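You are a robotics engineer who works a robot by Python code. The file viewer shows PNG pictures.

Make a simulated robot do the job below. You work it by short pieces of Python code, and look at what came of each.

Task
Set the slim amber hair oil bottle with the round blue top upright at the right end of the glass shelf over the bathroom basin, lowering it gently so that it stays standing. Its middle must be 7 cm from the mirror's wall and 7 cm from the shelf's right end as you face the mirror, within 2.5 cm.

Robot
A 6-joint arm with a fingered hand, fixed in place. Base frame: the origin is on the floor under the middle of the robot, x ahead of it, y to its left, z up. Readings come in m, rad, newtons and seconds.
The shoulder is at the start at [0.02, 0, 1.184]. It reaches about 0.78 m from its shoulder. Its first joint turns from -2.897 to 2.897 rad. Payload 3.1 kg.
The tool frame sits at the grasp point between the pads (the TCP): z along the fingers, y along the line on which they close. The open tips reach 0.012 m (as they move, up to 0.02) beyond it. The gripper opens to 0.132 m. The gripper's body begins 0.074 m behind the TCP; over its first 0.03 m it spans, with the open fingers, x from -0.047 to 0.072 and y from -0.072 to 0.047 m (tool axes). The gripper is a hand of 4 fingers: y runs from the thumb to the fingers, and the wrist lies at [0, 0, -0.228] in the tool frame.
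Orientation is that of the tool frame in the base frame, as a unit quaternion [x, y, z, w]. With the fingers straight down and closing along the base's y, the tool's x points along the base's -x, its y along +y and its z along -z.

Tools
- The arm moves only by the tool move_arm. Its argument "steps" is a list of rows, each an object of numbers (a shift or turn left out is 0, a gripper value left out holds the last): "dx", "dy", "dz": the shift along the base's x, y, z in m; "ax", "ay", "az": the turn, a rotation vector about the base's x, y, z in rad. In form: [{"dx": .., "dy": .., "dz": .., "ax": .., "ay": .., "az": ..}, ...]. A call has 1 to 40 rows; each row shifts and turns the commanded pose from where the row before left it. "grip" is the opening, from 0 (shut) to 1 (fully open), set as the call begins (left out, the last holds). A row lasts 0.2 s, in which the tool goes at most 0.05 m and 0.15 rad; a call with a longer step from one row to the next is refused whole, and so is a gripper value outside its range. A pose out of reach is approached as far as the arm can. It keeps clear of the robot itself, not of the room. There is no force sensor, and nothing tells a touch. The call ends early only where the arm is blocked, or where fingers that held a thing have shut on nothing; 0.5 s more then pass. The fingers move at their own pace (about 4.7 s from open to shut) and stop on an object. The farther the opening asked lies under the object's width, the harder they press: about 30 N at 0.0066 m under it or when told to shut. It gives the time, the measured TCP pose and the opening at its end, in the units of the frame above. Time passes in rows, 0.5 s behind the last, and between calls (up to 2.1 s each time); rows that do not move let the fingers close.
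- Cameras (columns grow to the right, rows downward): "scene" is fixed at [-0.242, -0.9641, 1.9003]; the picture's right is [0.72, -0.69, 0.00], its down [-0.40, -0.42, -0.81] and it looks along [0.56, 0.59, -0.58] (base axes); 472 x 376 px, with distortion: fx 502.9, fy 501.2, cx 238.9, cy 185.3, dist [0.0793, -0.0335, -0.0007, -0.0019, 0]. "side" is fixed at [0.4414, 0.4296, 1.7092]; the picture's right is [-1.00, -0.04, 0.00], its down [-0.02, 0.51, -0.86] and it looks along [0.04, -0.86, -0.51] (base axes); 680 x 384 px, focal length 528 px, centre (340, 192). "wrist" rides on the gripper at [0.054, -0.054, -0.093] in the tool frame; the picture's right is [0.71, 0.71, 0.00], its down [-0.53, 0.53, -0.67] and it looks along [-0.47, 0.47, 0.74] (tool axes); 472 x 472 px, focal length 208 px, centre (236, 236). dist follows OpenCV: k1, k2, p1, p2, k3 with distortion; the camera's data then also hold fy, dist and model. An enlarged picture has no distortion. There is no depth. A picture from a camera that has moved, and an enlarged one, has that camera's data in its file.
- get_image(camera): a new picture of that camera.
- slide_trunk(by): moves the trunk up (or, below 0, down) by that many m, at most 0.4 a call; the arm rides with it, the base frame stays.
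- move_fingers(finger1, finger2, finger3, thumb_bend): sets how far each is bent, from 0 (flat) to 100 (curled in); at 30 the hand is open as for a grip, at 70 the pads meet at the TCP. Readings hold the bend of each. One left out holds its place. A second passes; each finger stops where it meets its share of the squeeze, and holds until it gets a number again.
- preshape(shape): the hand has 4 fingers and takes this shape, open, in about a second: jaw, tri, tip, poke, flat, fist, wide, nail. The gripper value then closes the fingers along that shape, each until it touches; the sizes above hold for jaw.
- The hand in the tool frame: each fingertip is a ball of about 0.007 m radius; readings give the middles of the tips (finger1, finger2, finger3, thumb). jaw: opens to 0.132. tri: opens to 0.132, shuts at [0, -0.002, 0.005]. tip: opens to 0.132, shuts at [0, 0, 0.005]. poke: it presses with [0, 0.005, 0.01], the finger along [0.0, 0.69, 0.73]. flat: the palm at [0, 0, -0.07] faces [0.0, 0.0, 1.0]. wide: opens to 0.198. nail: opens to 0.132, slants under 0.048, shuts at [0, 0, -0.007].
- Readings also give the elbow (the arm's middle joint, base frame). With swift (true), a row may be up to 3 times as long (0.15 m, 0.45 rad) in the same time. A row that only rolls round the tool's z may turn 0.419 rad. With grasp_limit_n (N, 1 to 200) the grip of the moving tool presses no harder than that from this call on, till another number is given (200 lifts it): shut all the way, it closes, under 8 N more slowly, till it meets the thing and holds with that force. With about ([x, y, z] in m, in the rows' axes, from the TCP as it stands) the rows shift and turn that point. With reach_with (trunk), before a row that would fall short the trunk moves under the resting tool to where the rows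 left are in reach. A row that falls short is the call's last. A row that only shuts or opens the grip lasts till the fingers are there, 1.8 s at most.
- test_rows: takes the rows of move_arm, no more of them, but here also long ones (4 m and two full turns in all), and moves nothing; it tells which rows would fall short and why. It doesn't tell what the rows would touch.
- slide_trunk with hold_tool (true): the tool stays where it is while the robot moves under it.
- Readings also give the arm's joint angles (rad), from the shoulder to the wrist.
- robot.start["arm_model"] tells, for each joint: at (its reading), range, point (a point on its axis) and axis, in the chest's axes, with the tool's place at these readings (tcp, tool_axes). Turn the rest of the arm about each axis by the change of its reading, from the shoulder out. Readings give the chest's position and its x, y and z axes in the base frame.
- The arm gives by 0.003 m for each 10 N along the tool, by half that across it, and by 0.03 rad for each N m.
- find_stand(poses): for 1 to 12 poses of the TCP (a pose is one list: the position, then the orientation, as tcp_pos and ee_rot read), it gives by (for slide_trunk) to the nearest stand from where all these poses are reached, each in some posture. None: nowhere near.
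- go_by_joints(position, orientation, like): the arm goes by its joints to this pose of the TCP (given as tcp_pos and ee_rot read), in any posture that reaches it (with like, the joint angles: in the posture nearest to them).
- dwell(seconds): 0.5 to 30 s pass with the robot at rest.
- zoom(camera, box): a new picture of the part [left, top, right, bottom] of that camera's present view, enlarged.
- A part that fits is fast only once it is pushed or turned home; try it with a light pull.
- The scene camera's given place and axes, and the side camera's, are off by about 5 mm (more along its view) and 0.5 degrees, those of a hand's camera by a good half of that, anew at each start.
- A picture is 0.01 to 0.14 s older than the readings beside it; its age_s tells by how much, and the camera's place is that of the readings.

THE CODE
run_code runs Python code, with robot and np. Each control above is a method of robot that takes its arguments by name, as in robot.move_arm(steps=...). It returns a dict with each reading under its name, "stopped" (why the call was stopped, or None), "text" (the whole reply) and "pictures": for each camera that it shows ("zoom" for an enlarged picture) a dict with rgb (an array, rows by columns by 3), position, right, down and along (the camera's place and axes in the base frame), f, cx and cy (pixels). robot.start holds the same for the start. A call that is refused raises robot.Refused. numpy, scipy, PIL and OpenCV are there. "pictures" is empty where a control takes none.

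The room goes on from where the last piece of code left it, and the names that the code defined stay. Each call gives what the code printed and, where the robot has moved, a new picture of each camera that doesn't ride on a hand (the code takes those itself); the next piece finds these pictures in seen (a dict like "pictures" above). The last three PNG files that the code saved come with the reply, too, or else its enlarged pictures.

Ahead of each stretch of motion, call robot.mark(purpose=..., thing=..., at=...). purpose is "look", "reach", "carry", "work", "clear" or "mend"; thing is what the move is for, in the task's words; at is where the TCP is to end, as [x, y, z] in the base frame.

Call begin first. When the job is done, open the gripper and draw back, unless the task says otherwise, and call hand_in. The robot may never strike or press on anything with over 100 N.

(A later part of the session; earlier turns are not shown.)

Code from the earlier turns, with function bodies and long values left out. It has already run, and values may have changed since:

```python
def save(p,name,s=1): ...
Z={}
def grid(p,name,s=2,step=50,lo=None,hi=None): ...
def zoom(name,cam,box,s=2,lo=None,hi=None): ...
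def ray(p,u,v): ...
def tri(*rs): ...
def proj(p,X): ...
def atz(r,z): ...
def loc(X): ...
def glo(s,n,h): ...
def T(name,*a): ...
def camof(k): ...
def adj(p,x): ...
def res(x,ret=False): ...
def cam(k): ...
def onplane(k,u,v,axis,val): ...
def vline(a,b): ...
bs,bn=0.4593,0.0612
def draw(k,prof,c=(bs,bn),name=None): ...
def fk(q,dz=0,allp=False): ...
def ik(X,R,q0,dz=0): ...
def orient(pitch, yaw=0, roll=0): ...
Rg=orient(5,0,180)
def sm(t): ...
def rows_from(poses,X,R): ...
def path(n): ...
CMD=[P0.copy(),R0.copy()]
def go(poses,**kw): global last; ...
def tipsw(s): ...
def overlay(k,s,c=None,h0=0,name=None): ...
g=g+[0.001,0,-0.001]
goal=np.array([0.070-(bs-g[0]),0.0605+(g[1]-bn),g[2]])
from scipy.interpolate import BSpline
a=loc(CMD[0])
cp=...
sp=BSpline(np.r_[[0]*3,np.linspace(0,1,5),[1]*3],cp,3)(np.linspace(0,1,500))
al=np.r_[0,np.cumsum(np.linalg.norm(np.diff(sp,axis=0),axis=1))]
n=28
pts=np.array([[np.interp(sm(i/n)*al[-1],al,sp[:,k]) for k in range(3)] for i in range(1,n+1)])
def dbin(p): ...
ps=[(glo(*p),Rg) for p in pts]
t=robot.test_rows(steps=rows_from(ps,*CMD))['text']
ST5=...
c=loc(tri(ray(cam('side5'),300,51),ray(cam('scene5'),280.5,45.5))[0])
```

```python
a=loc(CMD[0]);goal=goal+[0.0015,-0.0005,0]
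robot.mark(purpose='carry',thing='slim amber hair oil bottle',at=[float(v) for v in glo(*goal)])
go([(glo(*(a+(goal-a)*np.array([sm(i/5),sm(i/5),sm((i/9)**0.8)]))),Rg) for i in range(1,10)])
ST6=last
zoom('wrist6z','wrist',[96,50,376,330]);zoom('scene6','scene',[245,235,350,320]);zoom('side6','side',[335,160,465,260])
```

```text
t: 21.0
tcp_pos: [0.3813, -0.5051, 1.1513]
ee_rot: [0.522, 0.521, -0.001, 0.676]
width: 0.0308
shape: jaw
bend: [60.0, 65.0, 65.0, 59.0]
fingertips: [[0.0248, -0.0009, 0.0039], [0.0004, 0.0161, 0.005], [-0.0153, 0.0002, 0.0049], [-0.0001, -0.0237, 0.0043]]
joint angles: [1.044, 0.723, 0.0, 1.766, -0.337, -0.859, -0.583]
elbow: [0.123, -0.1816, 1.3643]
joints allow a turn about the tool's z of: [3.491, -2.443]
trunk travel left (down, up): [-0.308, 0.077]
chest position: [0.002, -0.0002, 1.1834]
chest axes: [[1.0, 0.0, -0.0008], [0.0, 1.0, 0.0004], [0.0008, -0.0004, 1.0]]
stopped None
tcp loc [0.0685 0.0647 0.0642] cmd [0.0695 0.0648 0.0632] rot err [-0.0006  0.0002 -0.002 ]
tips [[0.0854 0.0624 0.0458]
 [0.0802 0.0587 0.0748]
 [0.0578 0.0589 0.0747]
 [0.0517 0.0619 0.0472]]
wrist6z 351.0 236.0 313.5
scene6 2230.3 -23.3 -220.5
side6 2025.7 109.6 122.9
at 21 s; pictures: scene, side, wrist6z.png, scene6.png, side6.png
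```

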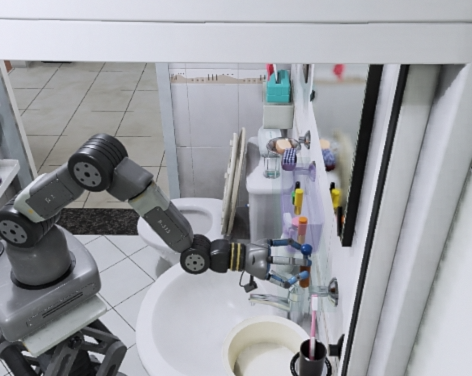

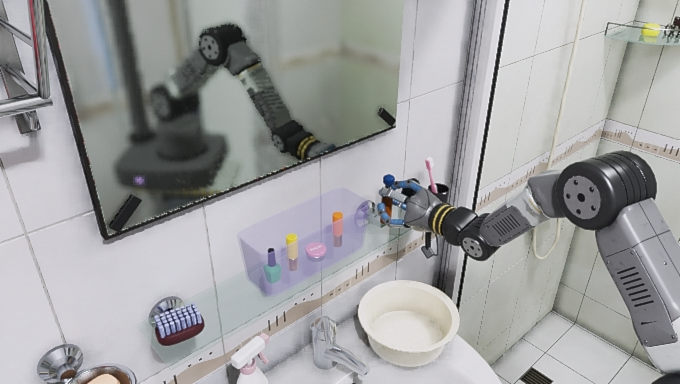

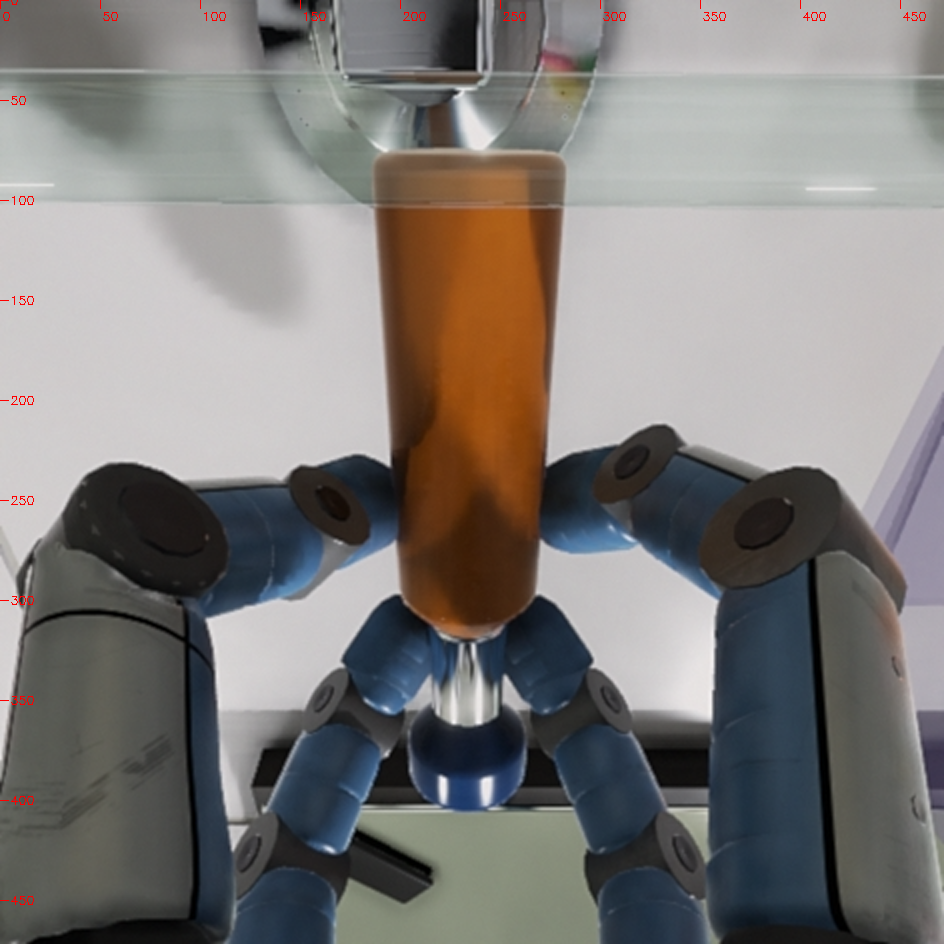

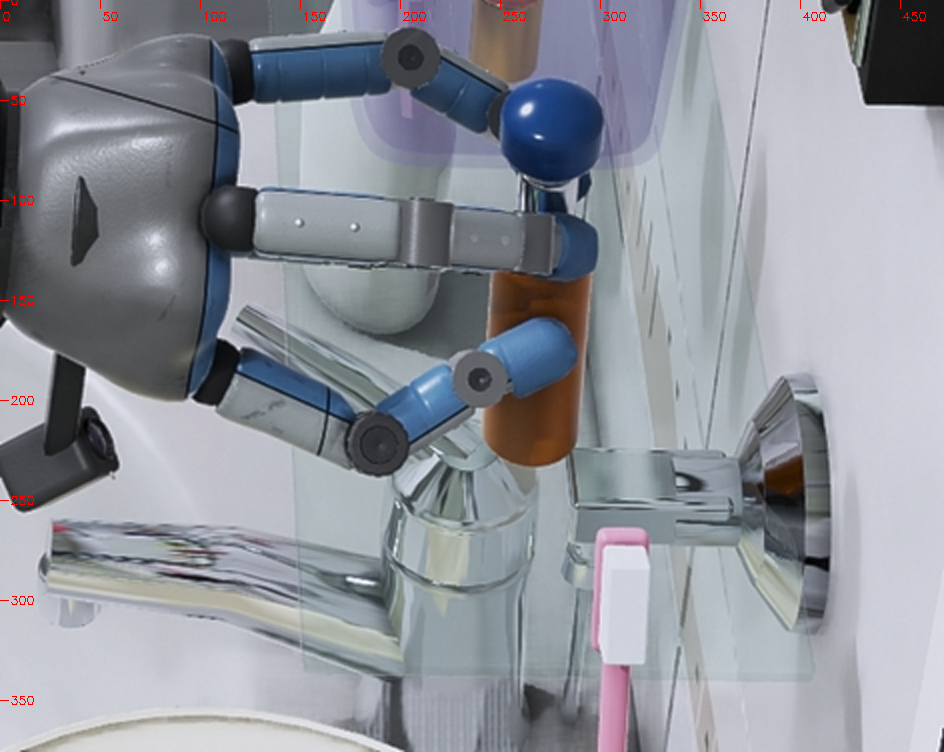

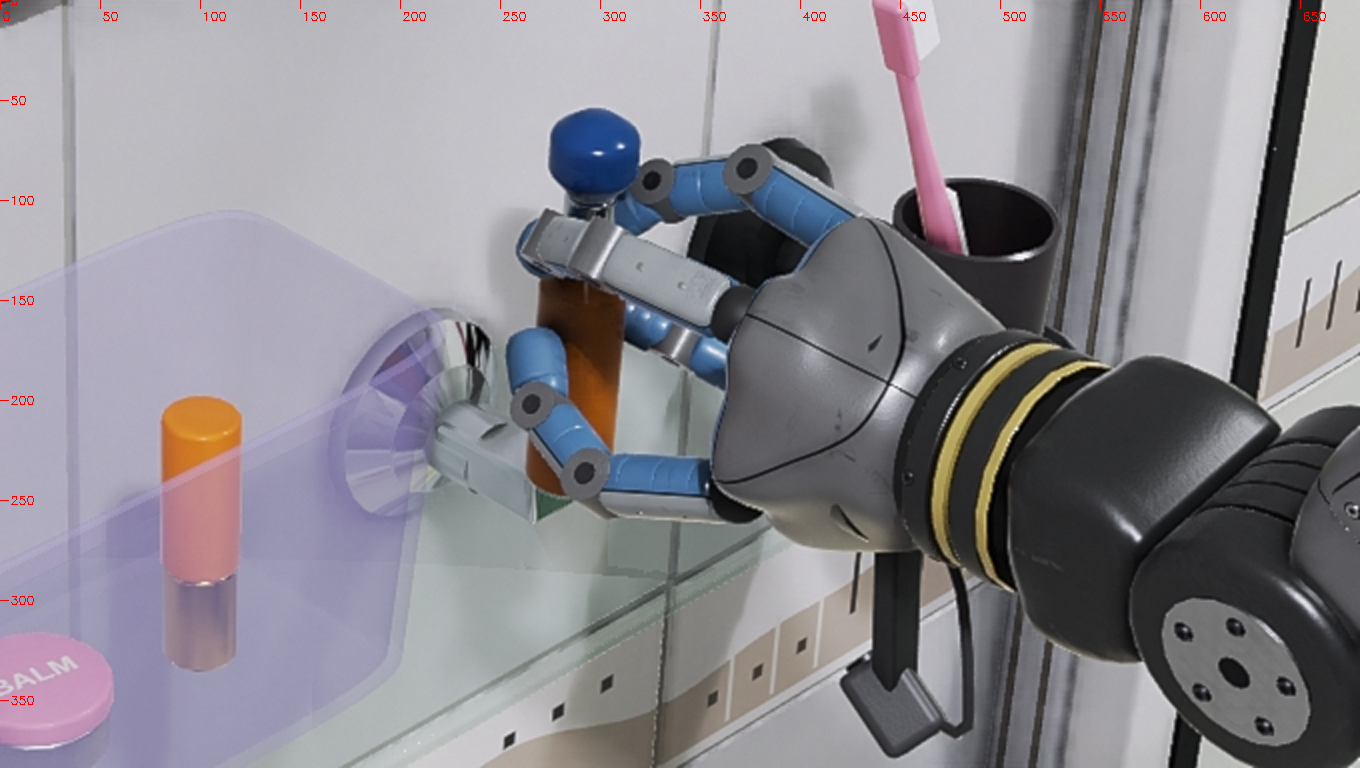

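```python
robot.mark(purpose='clear',thing='slim amber hair oil bottle',at=[float(v) for v in glo(*goal)])
go([(glo(*goal),Rg)],grip=0.58)
zoom('wrist7z','wrist',[96,50,376,330]);zoom('scene7','scene',[245,235,350,320])
```

```text
t: 22.2
tcp_pos: [0.3813, -0.505, 1.1512]
ee_rot: [0.522, 0.521, -0.003, 0.675]
width: 0.0767
shape: jaw
bend: [47.0, 47.0, 46.0, 47.0]
fingertips: [[0.0442, 0.0002, 0.0048], [-0.0005, 0.0449, 0.0047], [-0.0457, 0.0006, 0.0053], [0.0, -0.0448, 0.005]]
joint angles: [1.044, 0.723, 0.0, 1.766, -0.337, -0.857, -0.583]
elbow: [0.123, -0.1816, 1.3643]
joints allow a turn about the tool's z of: [3.491, -2.443]
trunk travel left (down, up): [-0.308, 0.077]
chest position: [0.002, -0.0002, 1.1834]
chest axes: [[1.0, 0.0, -0.0008], [0.0, 1.0, 0.0003], [0.0008, -0.0003, 1.0]]
stopped None
tcp loc [0.0686 0.0648 0.0641] cmd [0.0695 0.0648 0.0632] rot err [-0.0016  0.0033 -0.0048]
tips [[0.0999 0.0626 0.0326]
 [0.1    0.0571 0.0956]
 [0.0368 0.0568 0.0964]
 [0.0368 0.0628 0.0322]]
wrist7z 351.0 236.0 313.5
scene7 2230.3 -23.3 -220.5
at 22 s; pictures: scene, side, wrist7z.png, scene7.png
```

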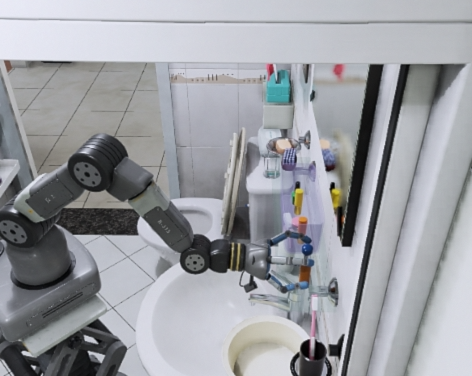

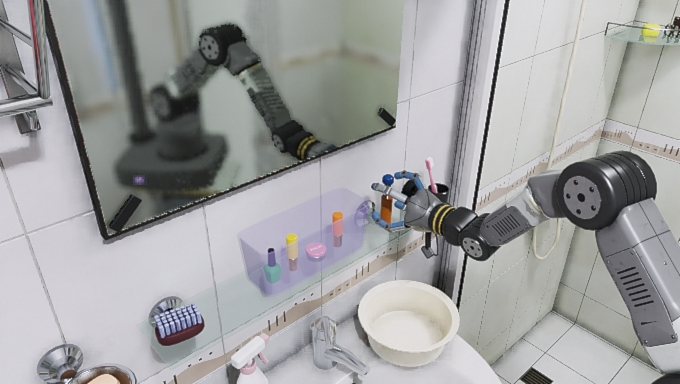

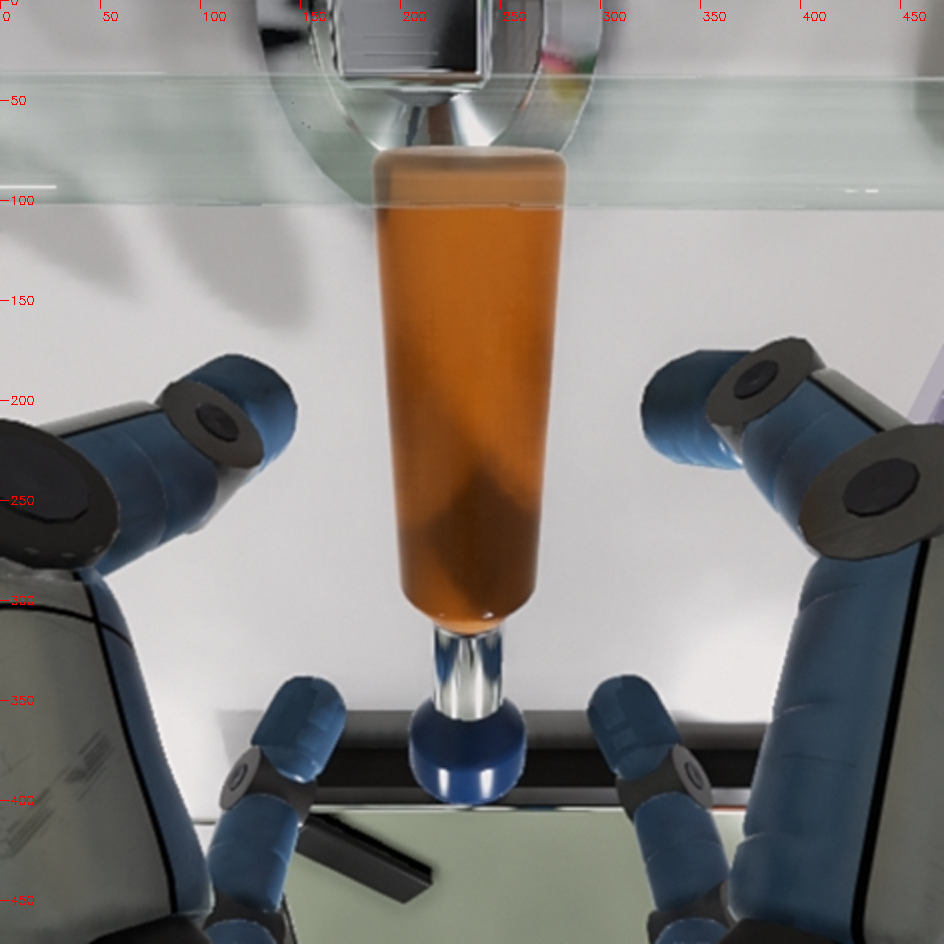

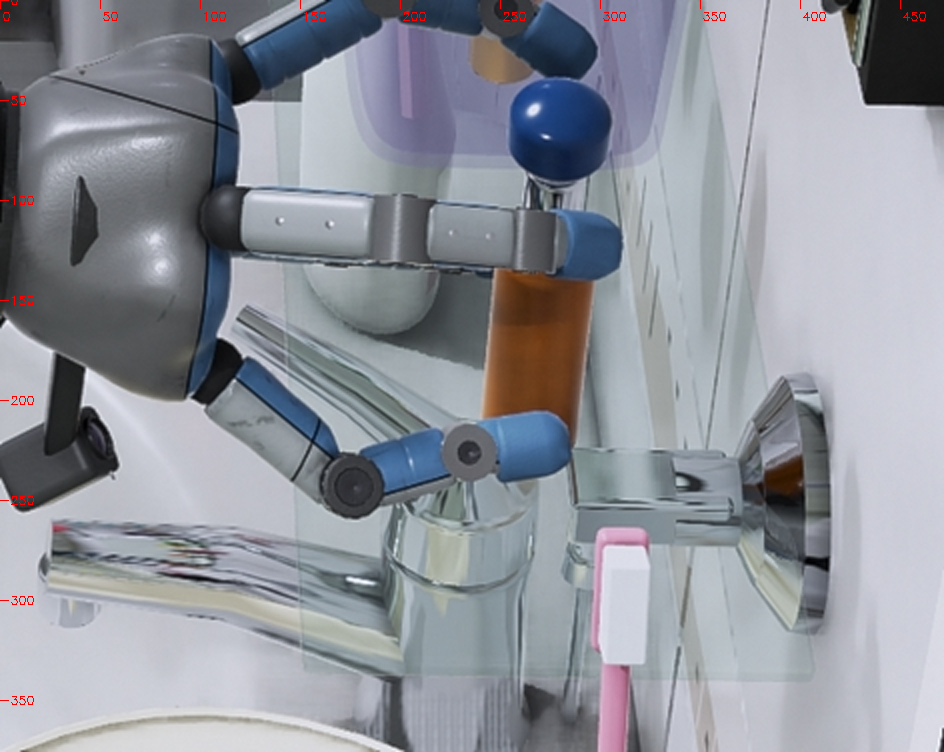

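```python
a=loc(CMD[0]);b=np.array([a[0],0.205,0.11])
ps=[(glo(*(a+(b-a)*np.array([1,sm(i/10),sm(i/10)**1.5]))),Rg) for i in range(1,11)]
t=robot.test_rows(steps=rows_from(ps,*CMD))['text'];print(t)
if t.startswith('every row'):
    robot.mark(purpose='clear',thing='slim amber hair oil bottle',at=[float(v) for v in glo(*b)])
    go(ps)
    zoom('scene8','scene',[245,235,350,320]);zoom('side8','side',[335,160,465,260]);zoom('side8all','side',[120,150,470,384])
```

```text
every row is in reach
fingertips at the last pose, as now bent (base frame): [[0.306, -0.385, 1.166], [0.31, -0.389, 1.23], [0.264, -0.435, 1.231], [0.261, -0.43, 1.166]]
t: 25.2
tcp_pos: [0.2805, -0.4075, 1.1998]
ee_rot: [0.522, 0.521, -0.002, 0.675]
width: 0.0767
shape: jaw
bend: [47.0, 47.0, 46.0, 47.0]
fingertips: [[0.0442, 0.0002, 0.0048], [-0.0005, 0.0449, 0.0047], [-0.0457, 0.0006, 0.0053], [0.0, -0.0448, 0.005]]
joint angles: [1.18, 0.267, 0.0, 2.368, -0.463, -1.021, -0.567]
elbow: [0.0601, -0.0934, 1.4408]
joints allow a turn about the tool's z of: [3.491, -2.443]
trunk travel left (down, up): [-0.308, 0.077]
chest position: [0.0016, 0.0002, 1.1834]
chest axes: [[1.0, 0.0, -0.0004], [0.0, 1.0, 0.0], [0.0004, 0.0, 1.0]]
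stopped None
tcp loc [0.0662 0.205  0.1127] cmd [0.0695 0.205  0.11  ] rot err [-0.0006  0.0023 -0.0034]
tips [[0.0975 0.2029 0.0812]
 [0.0976 0.1974 0.1442]
 [0.0343 0.1969 0.1449]
 [0.0344 0.2029 0.0808]]
scene8 2230.3 -23.3 -220.5
side8 2025.7 109.6 122.9
side8all 865.7 413.8 68.9
at 25 s; pictures: scene, side, scene8.png, side8.png, side8all.png
```

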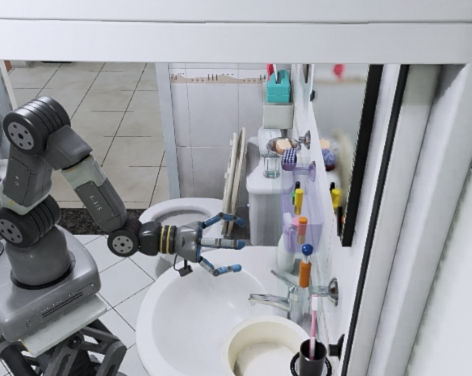

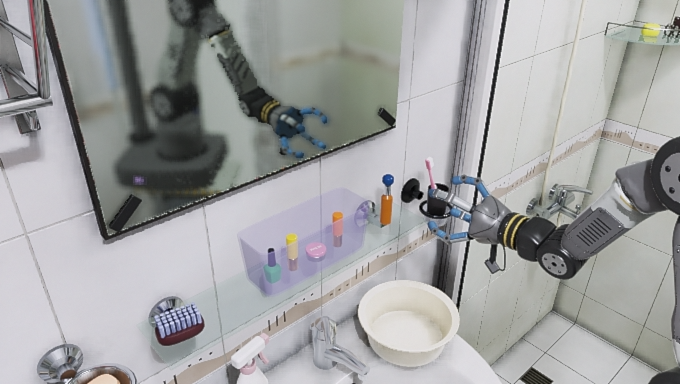

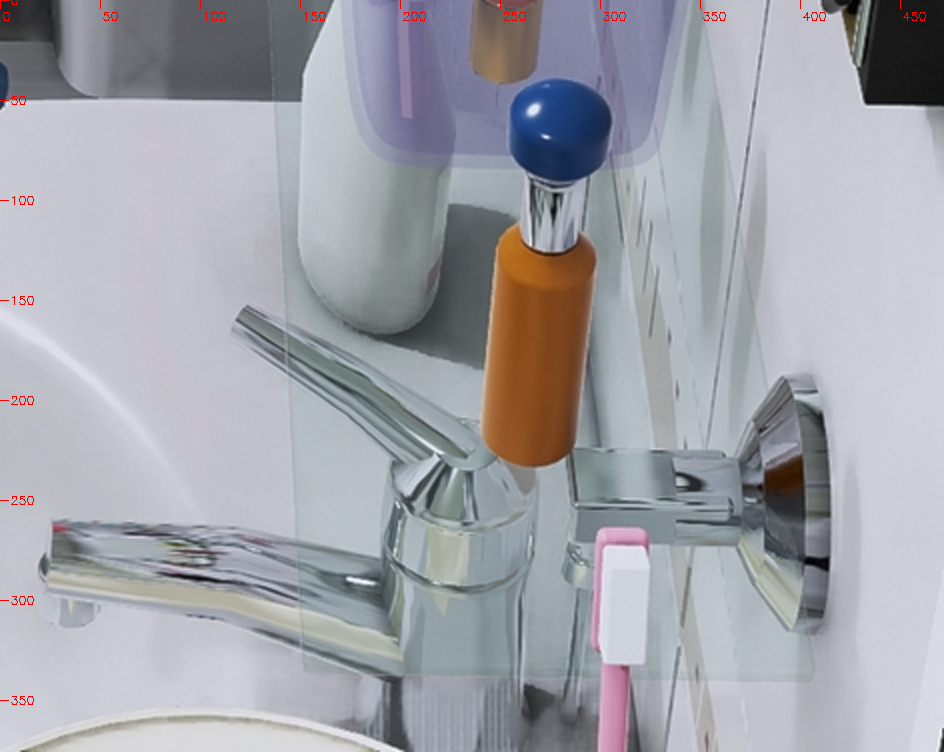

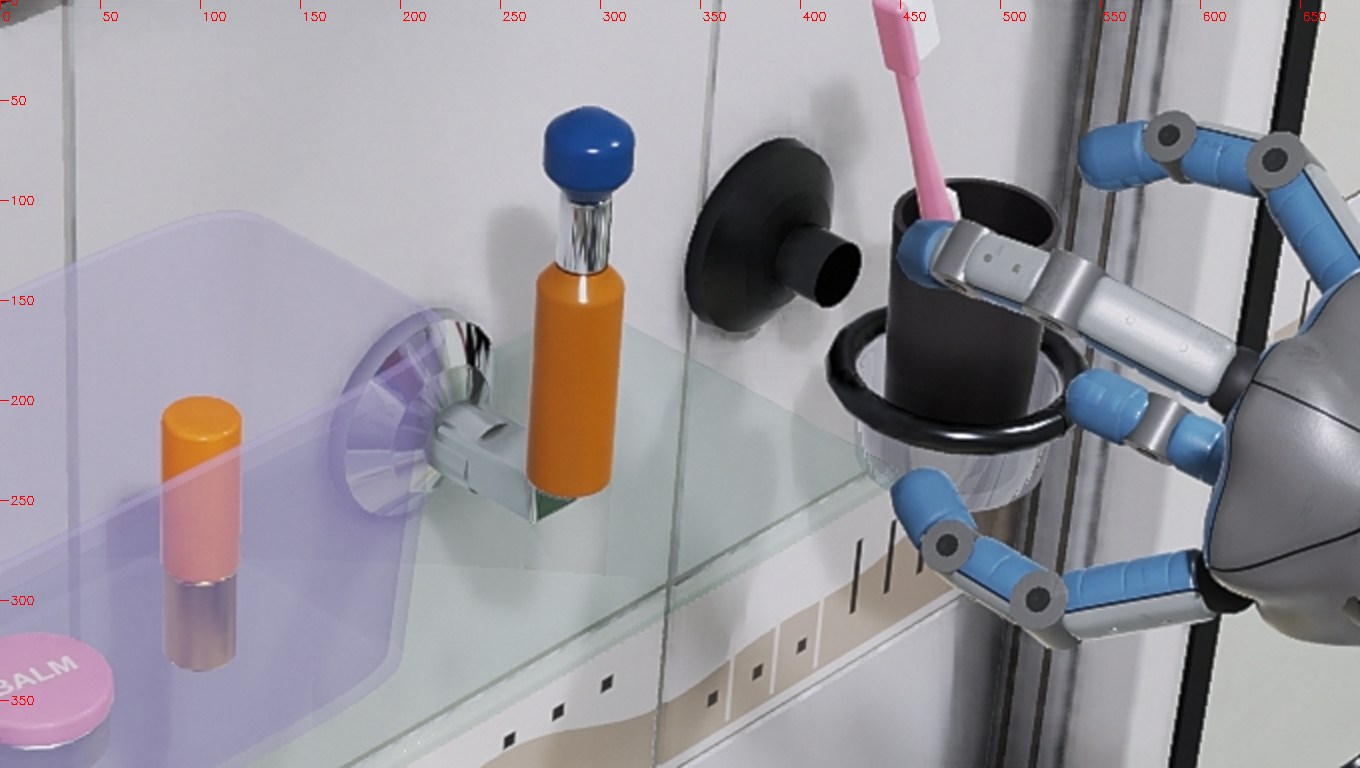

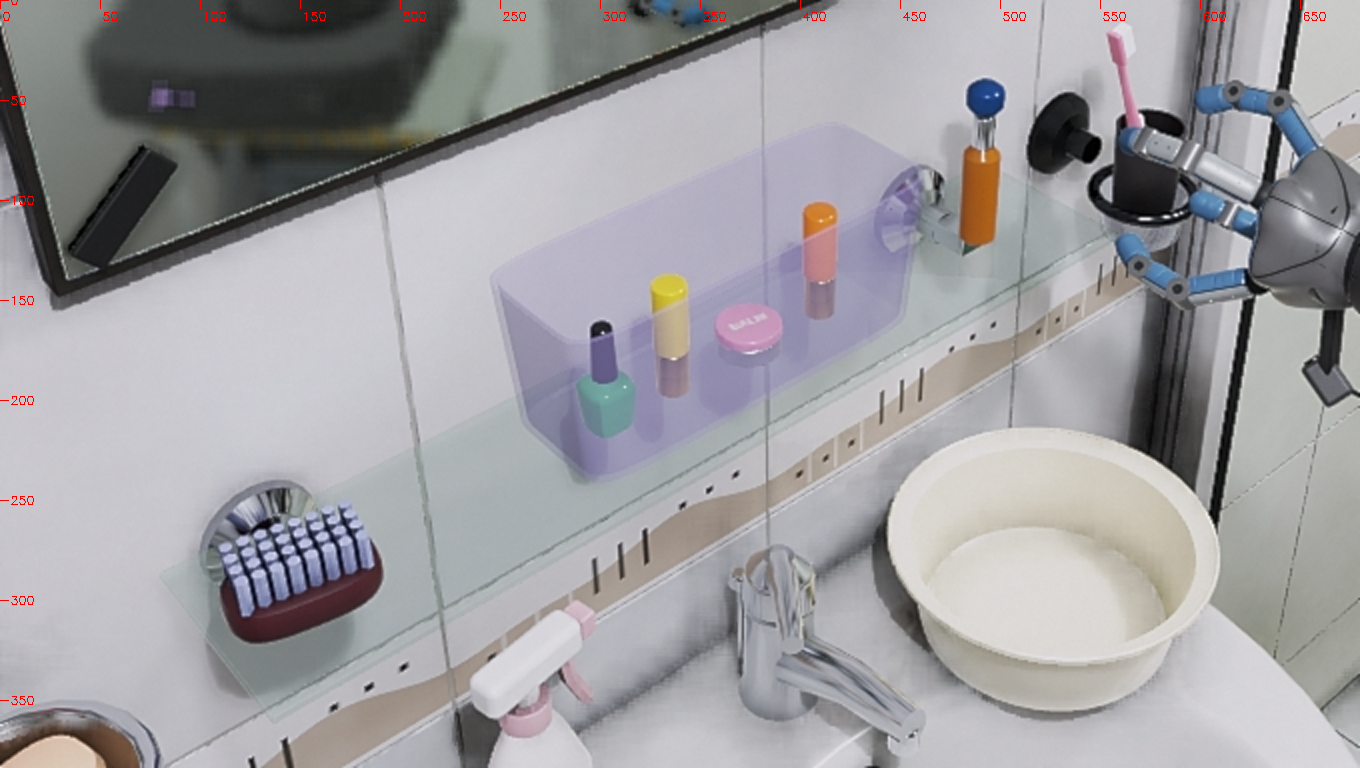

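```python
c=loc(tri(ray(cam('side8'),294.5,76.5),ray(cam('scene8'),280.5,66))[0])
b_=loc(tri(ray(cam('side8'),284.5,237),ray(cam('scene8'),263.5,216))[0])
print('cap',c,'base',b_);m=(c+b_)/2;print('from right end %.3f, from wall %.3f'%(m[0]+0.0005,m[1]+0.0095))
```

```text
cap [0.0703 0.0607 0.1017] base [0.071  0.0611 0.0012]
from right end 0.071, from wall 0.070
at 25 s; pictures: none, as the robot has not moved
```

Request:
hand_in()

```text
Handed in.
```

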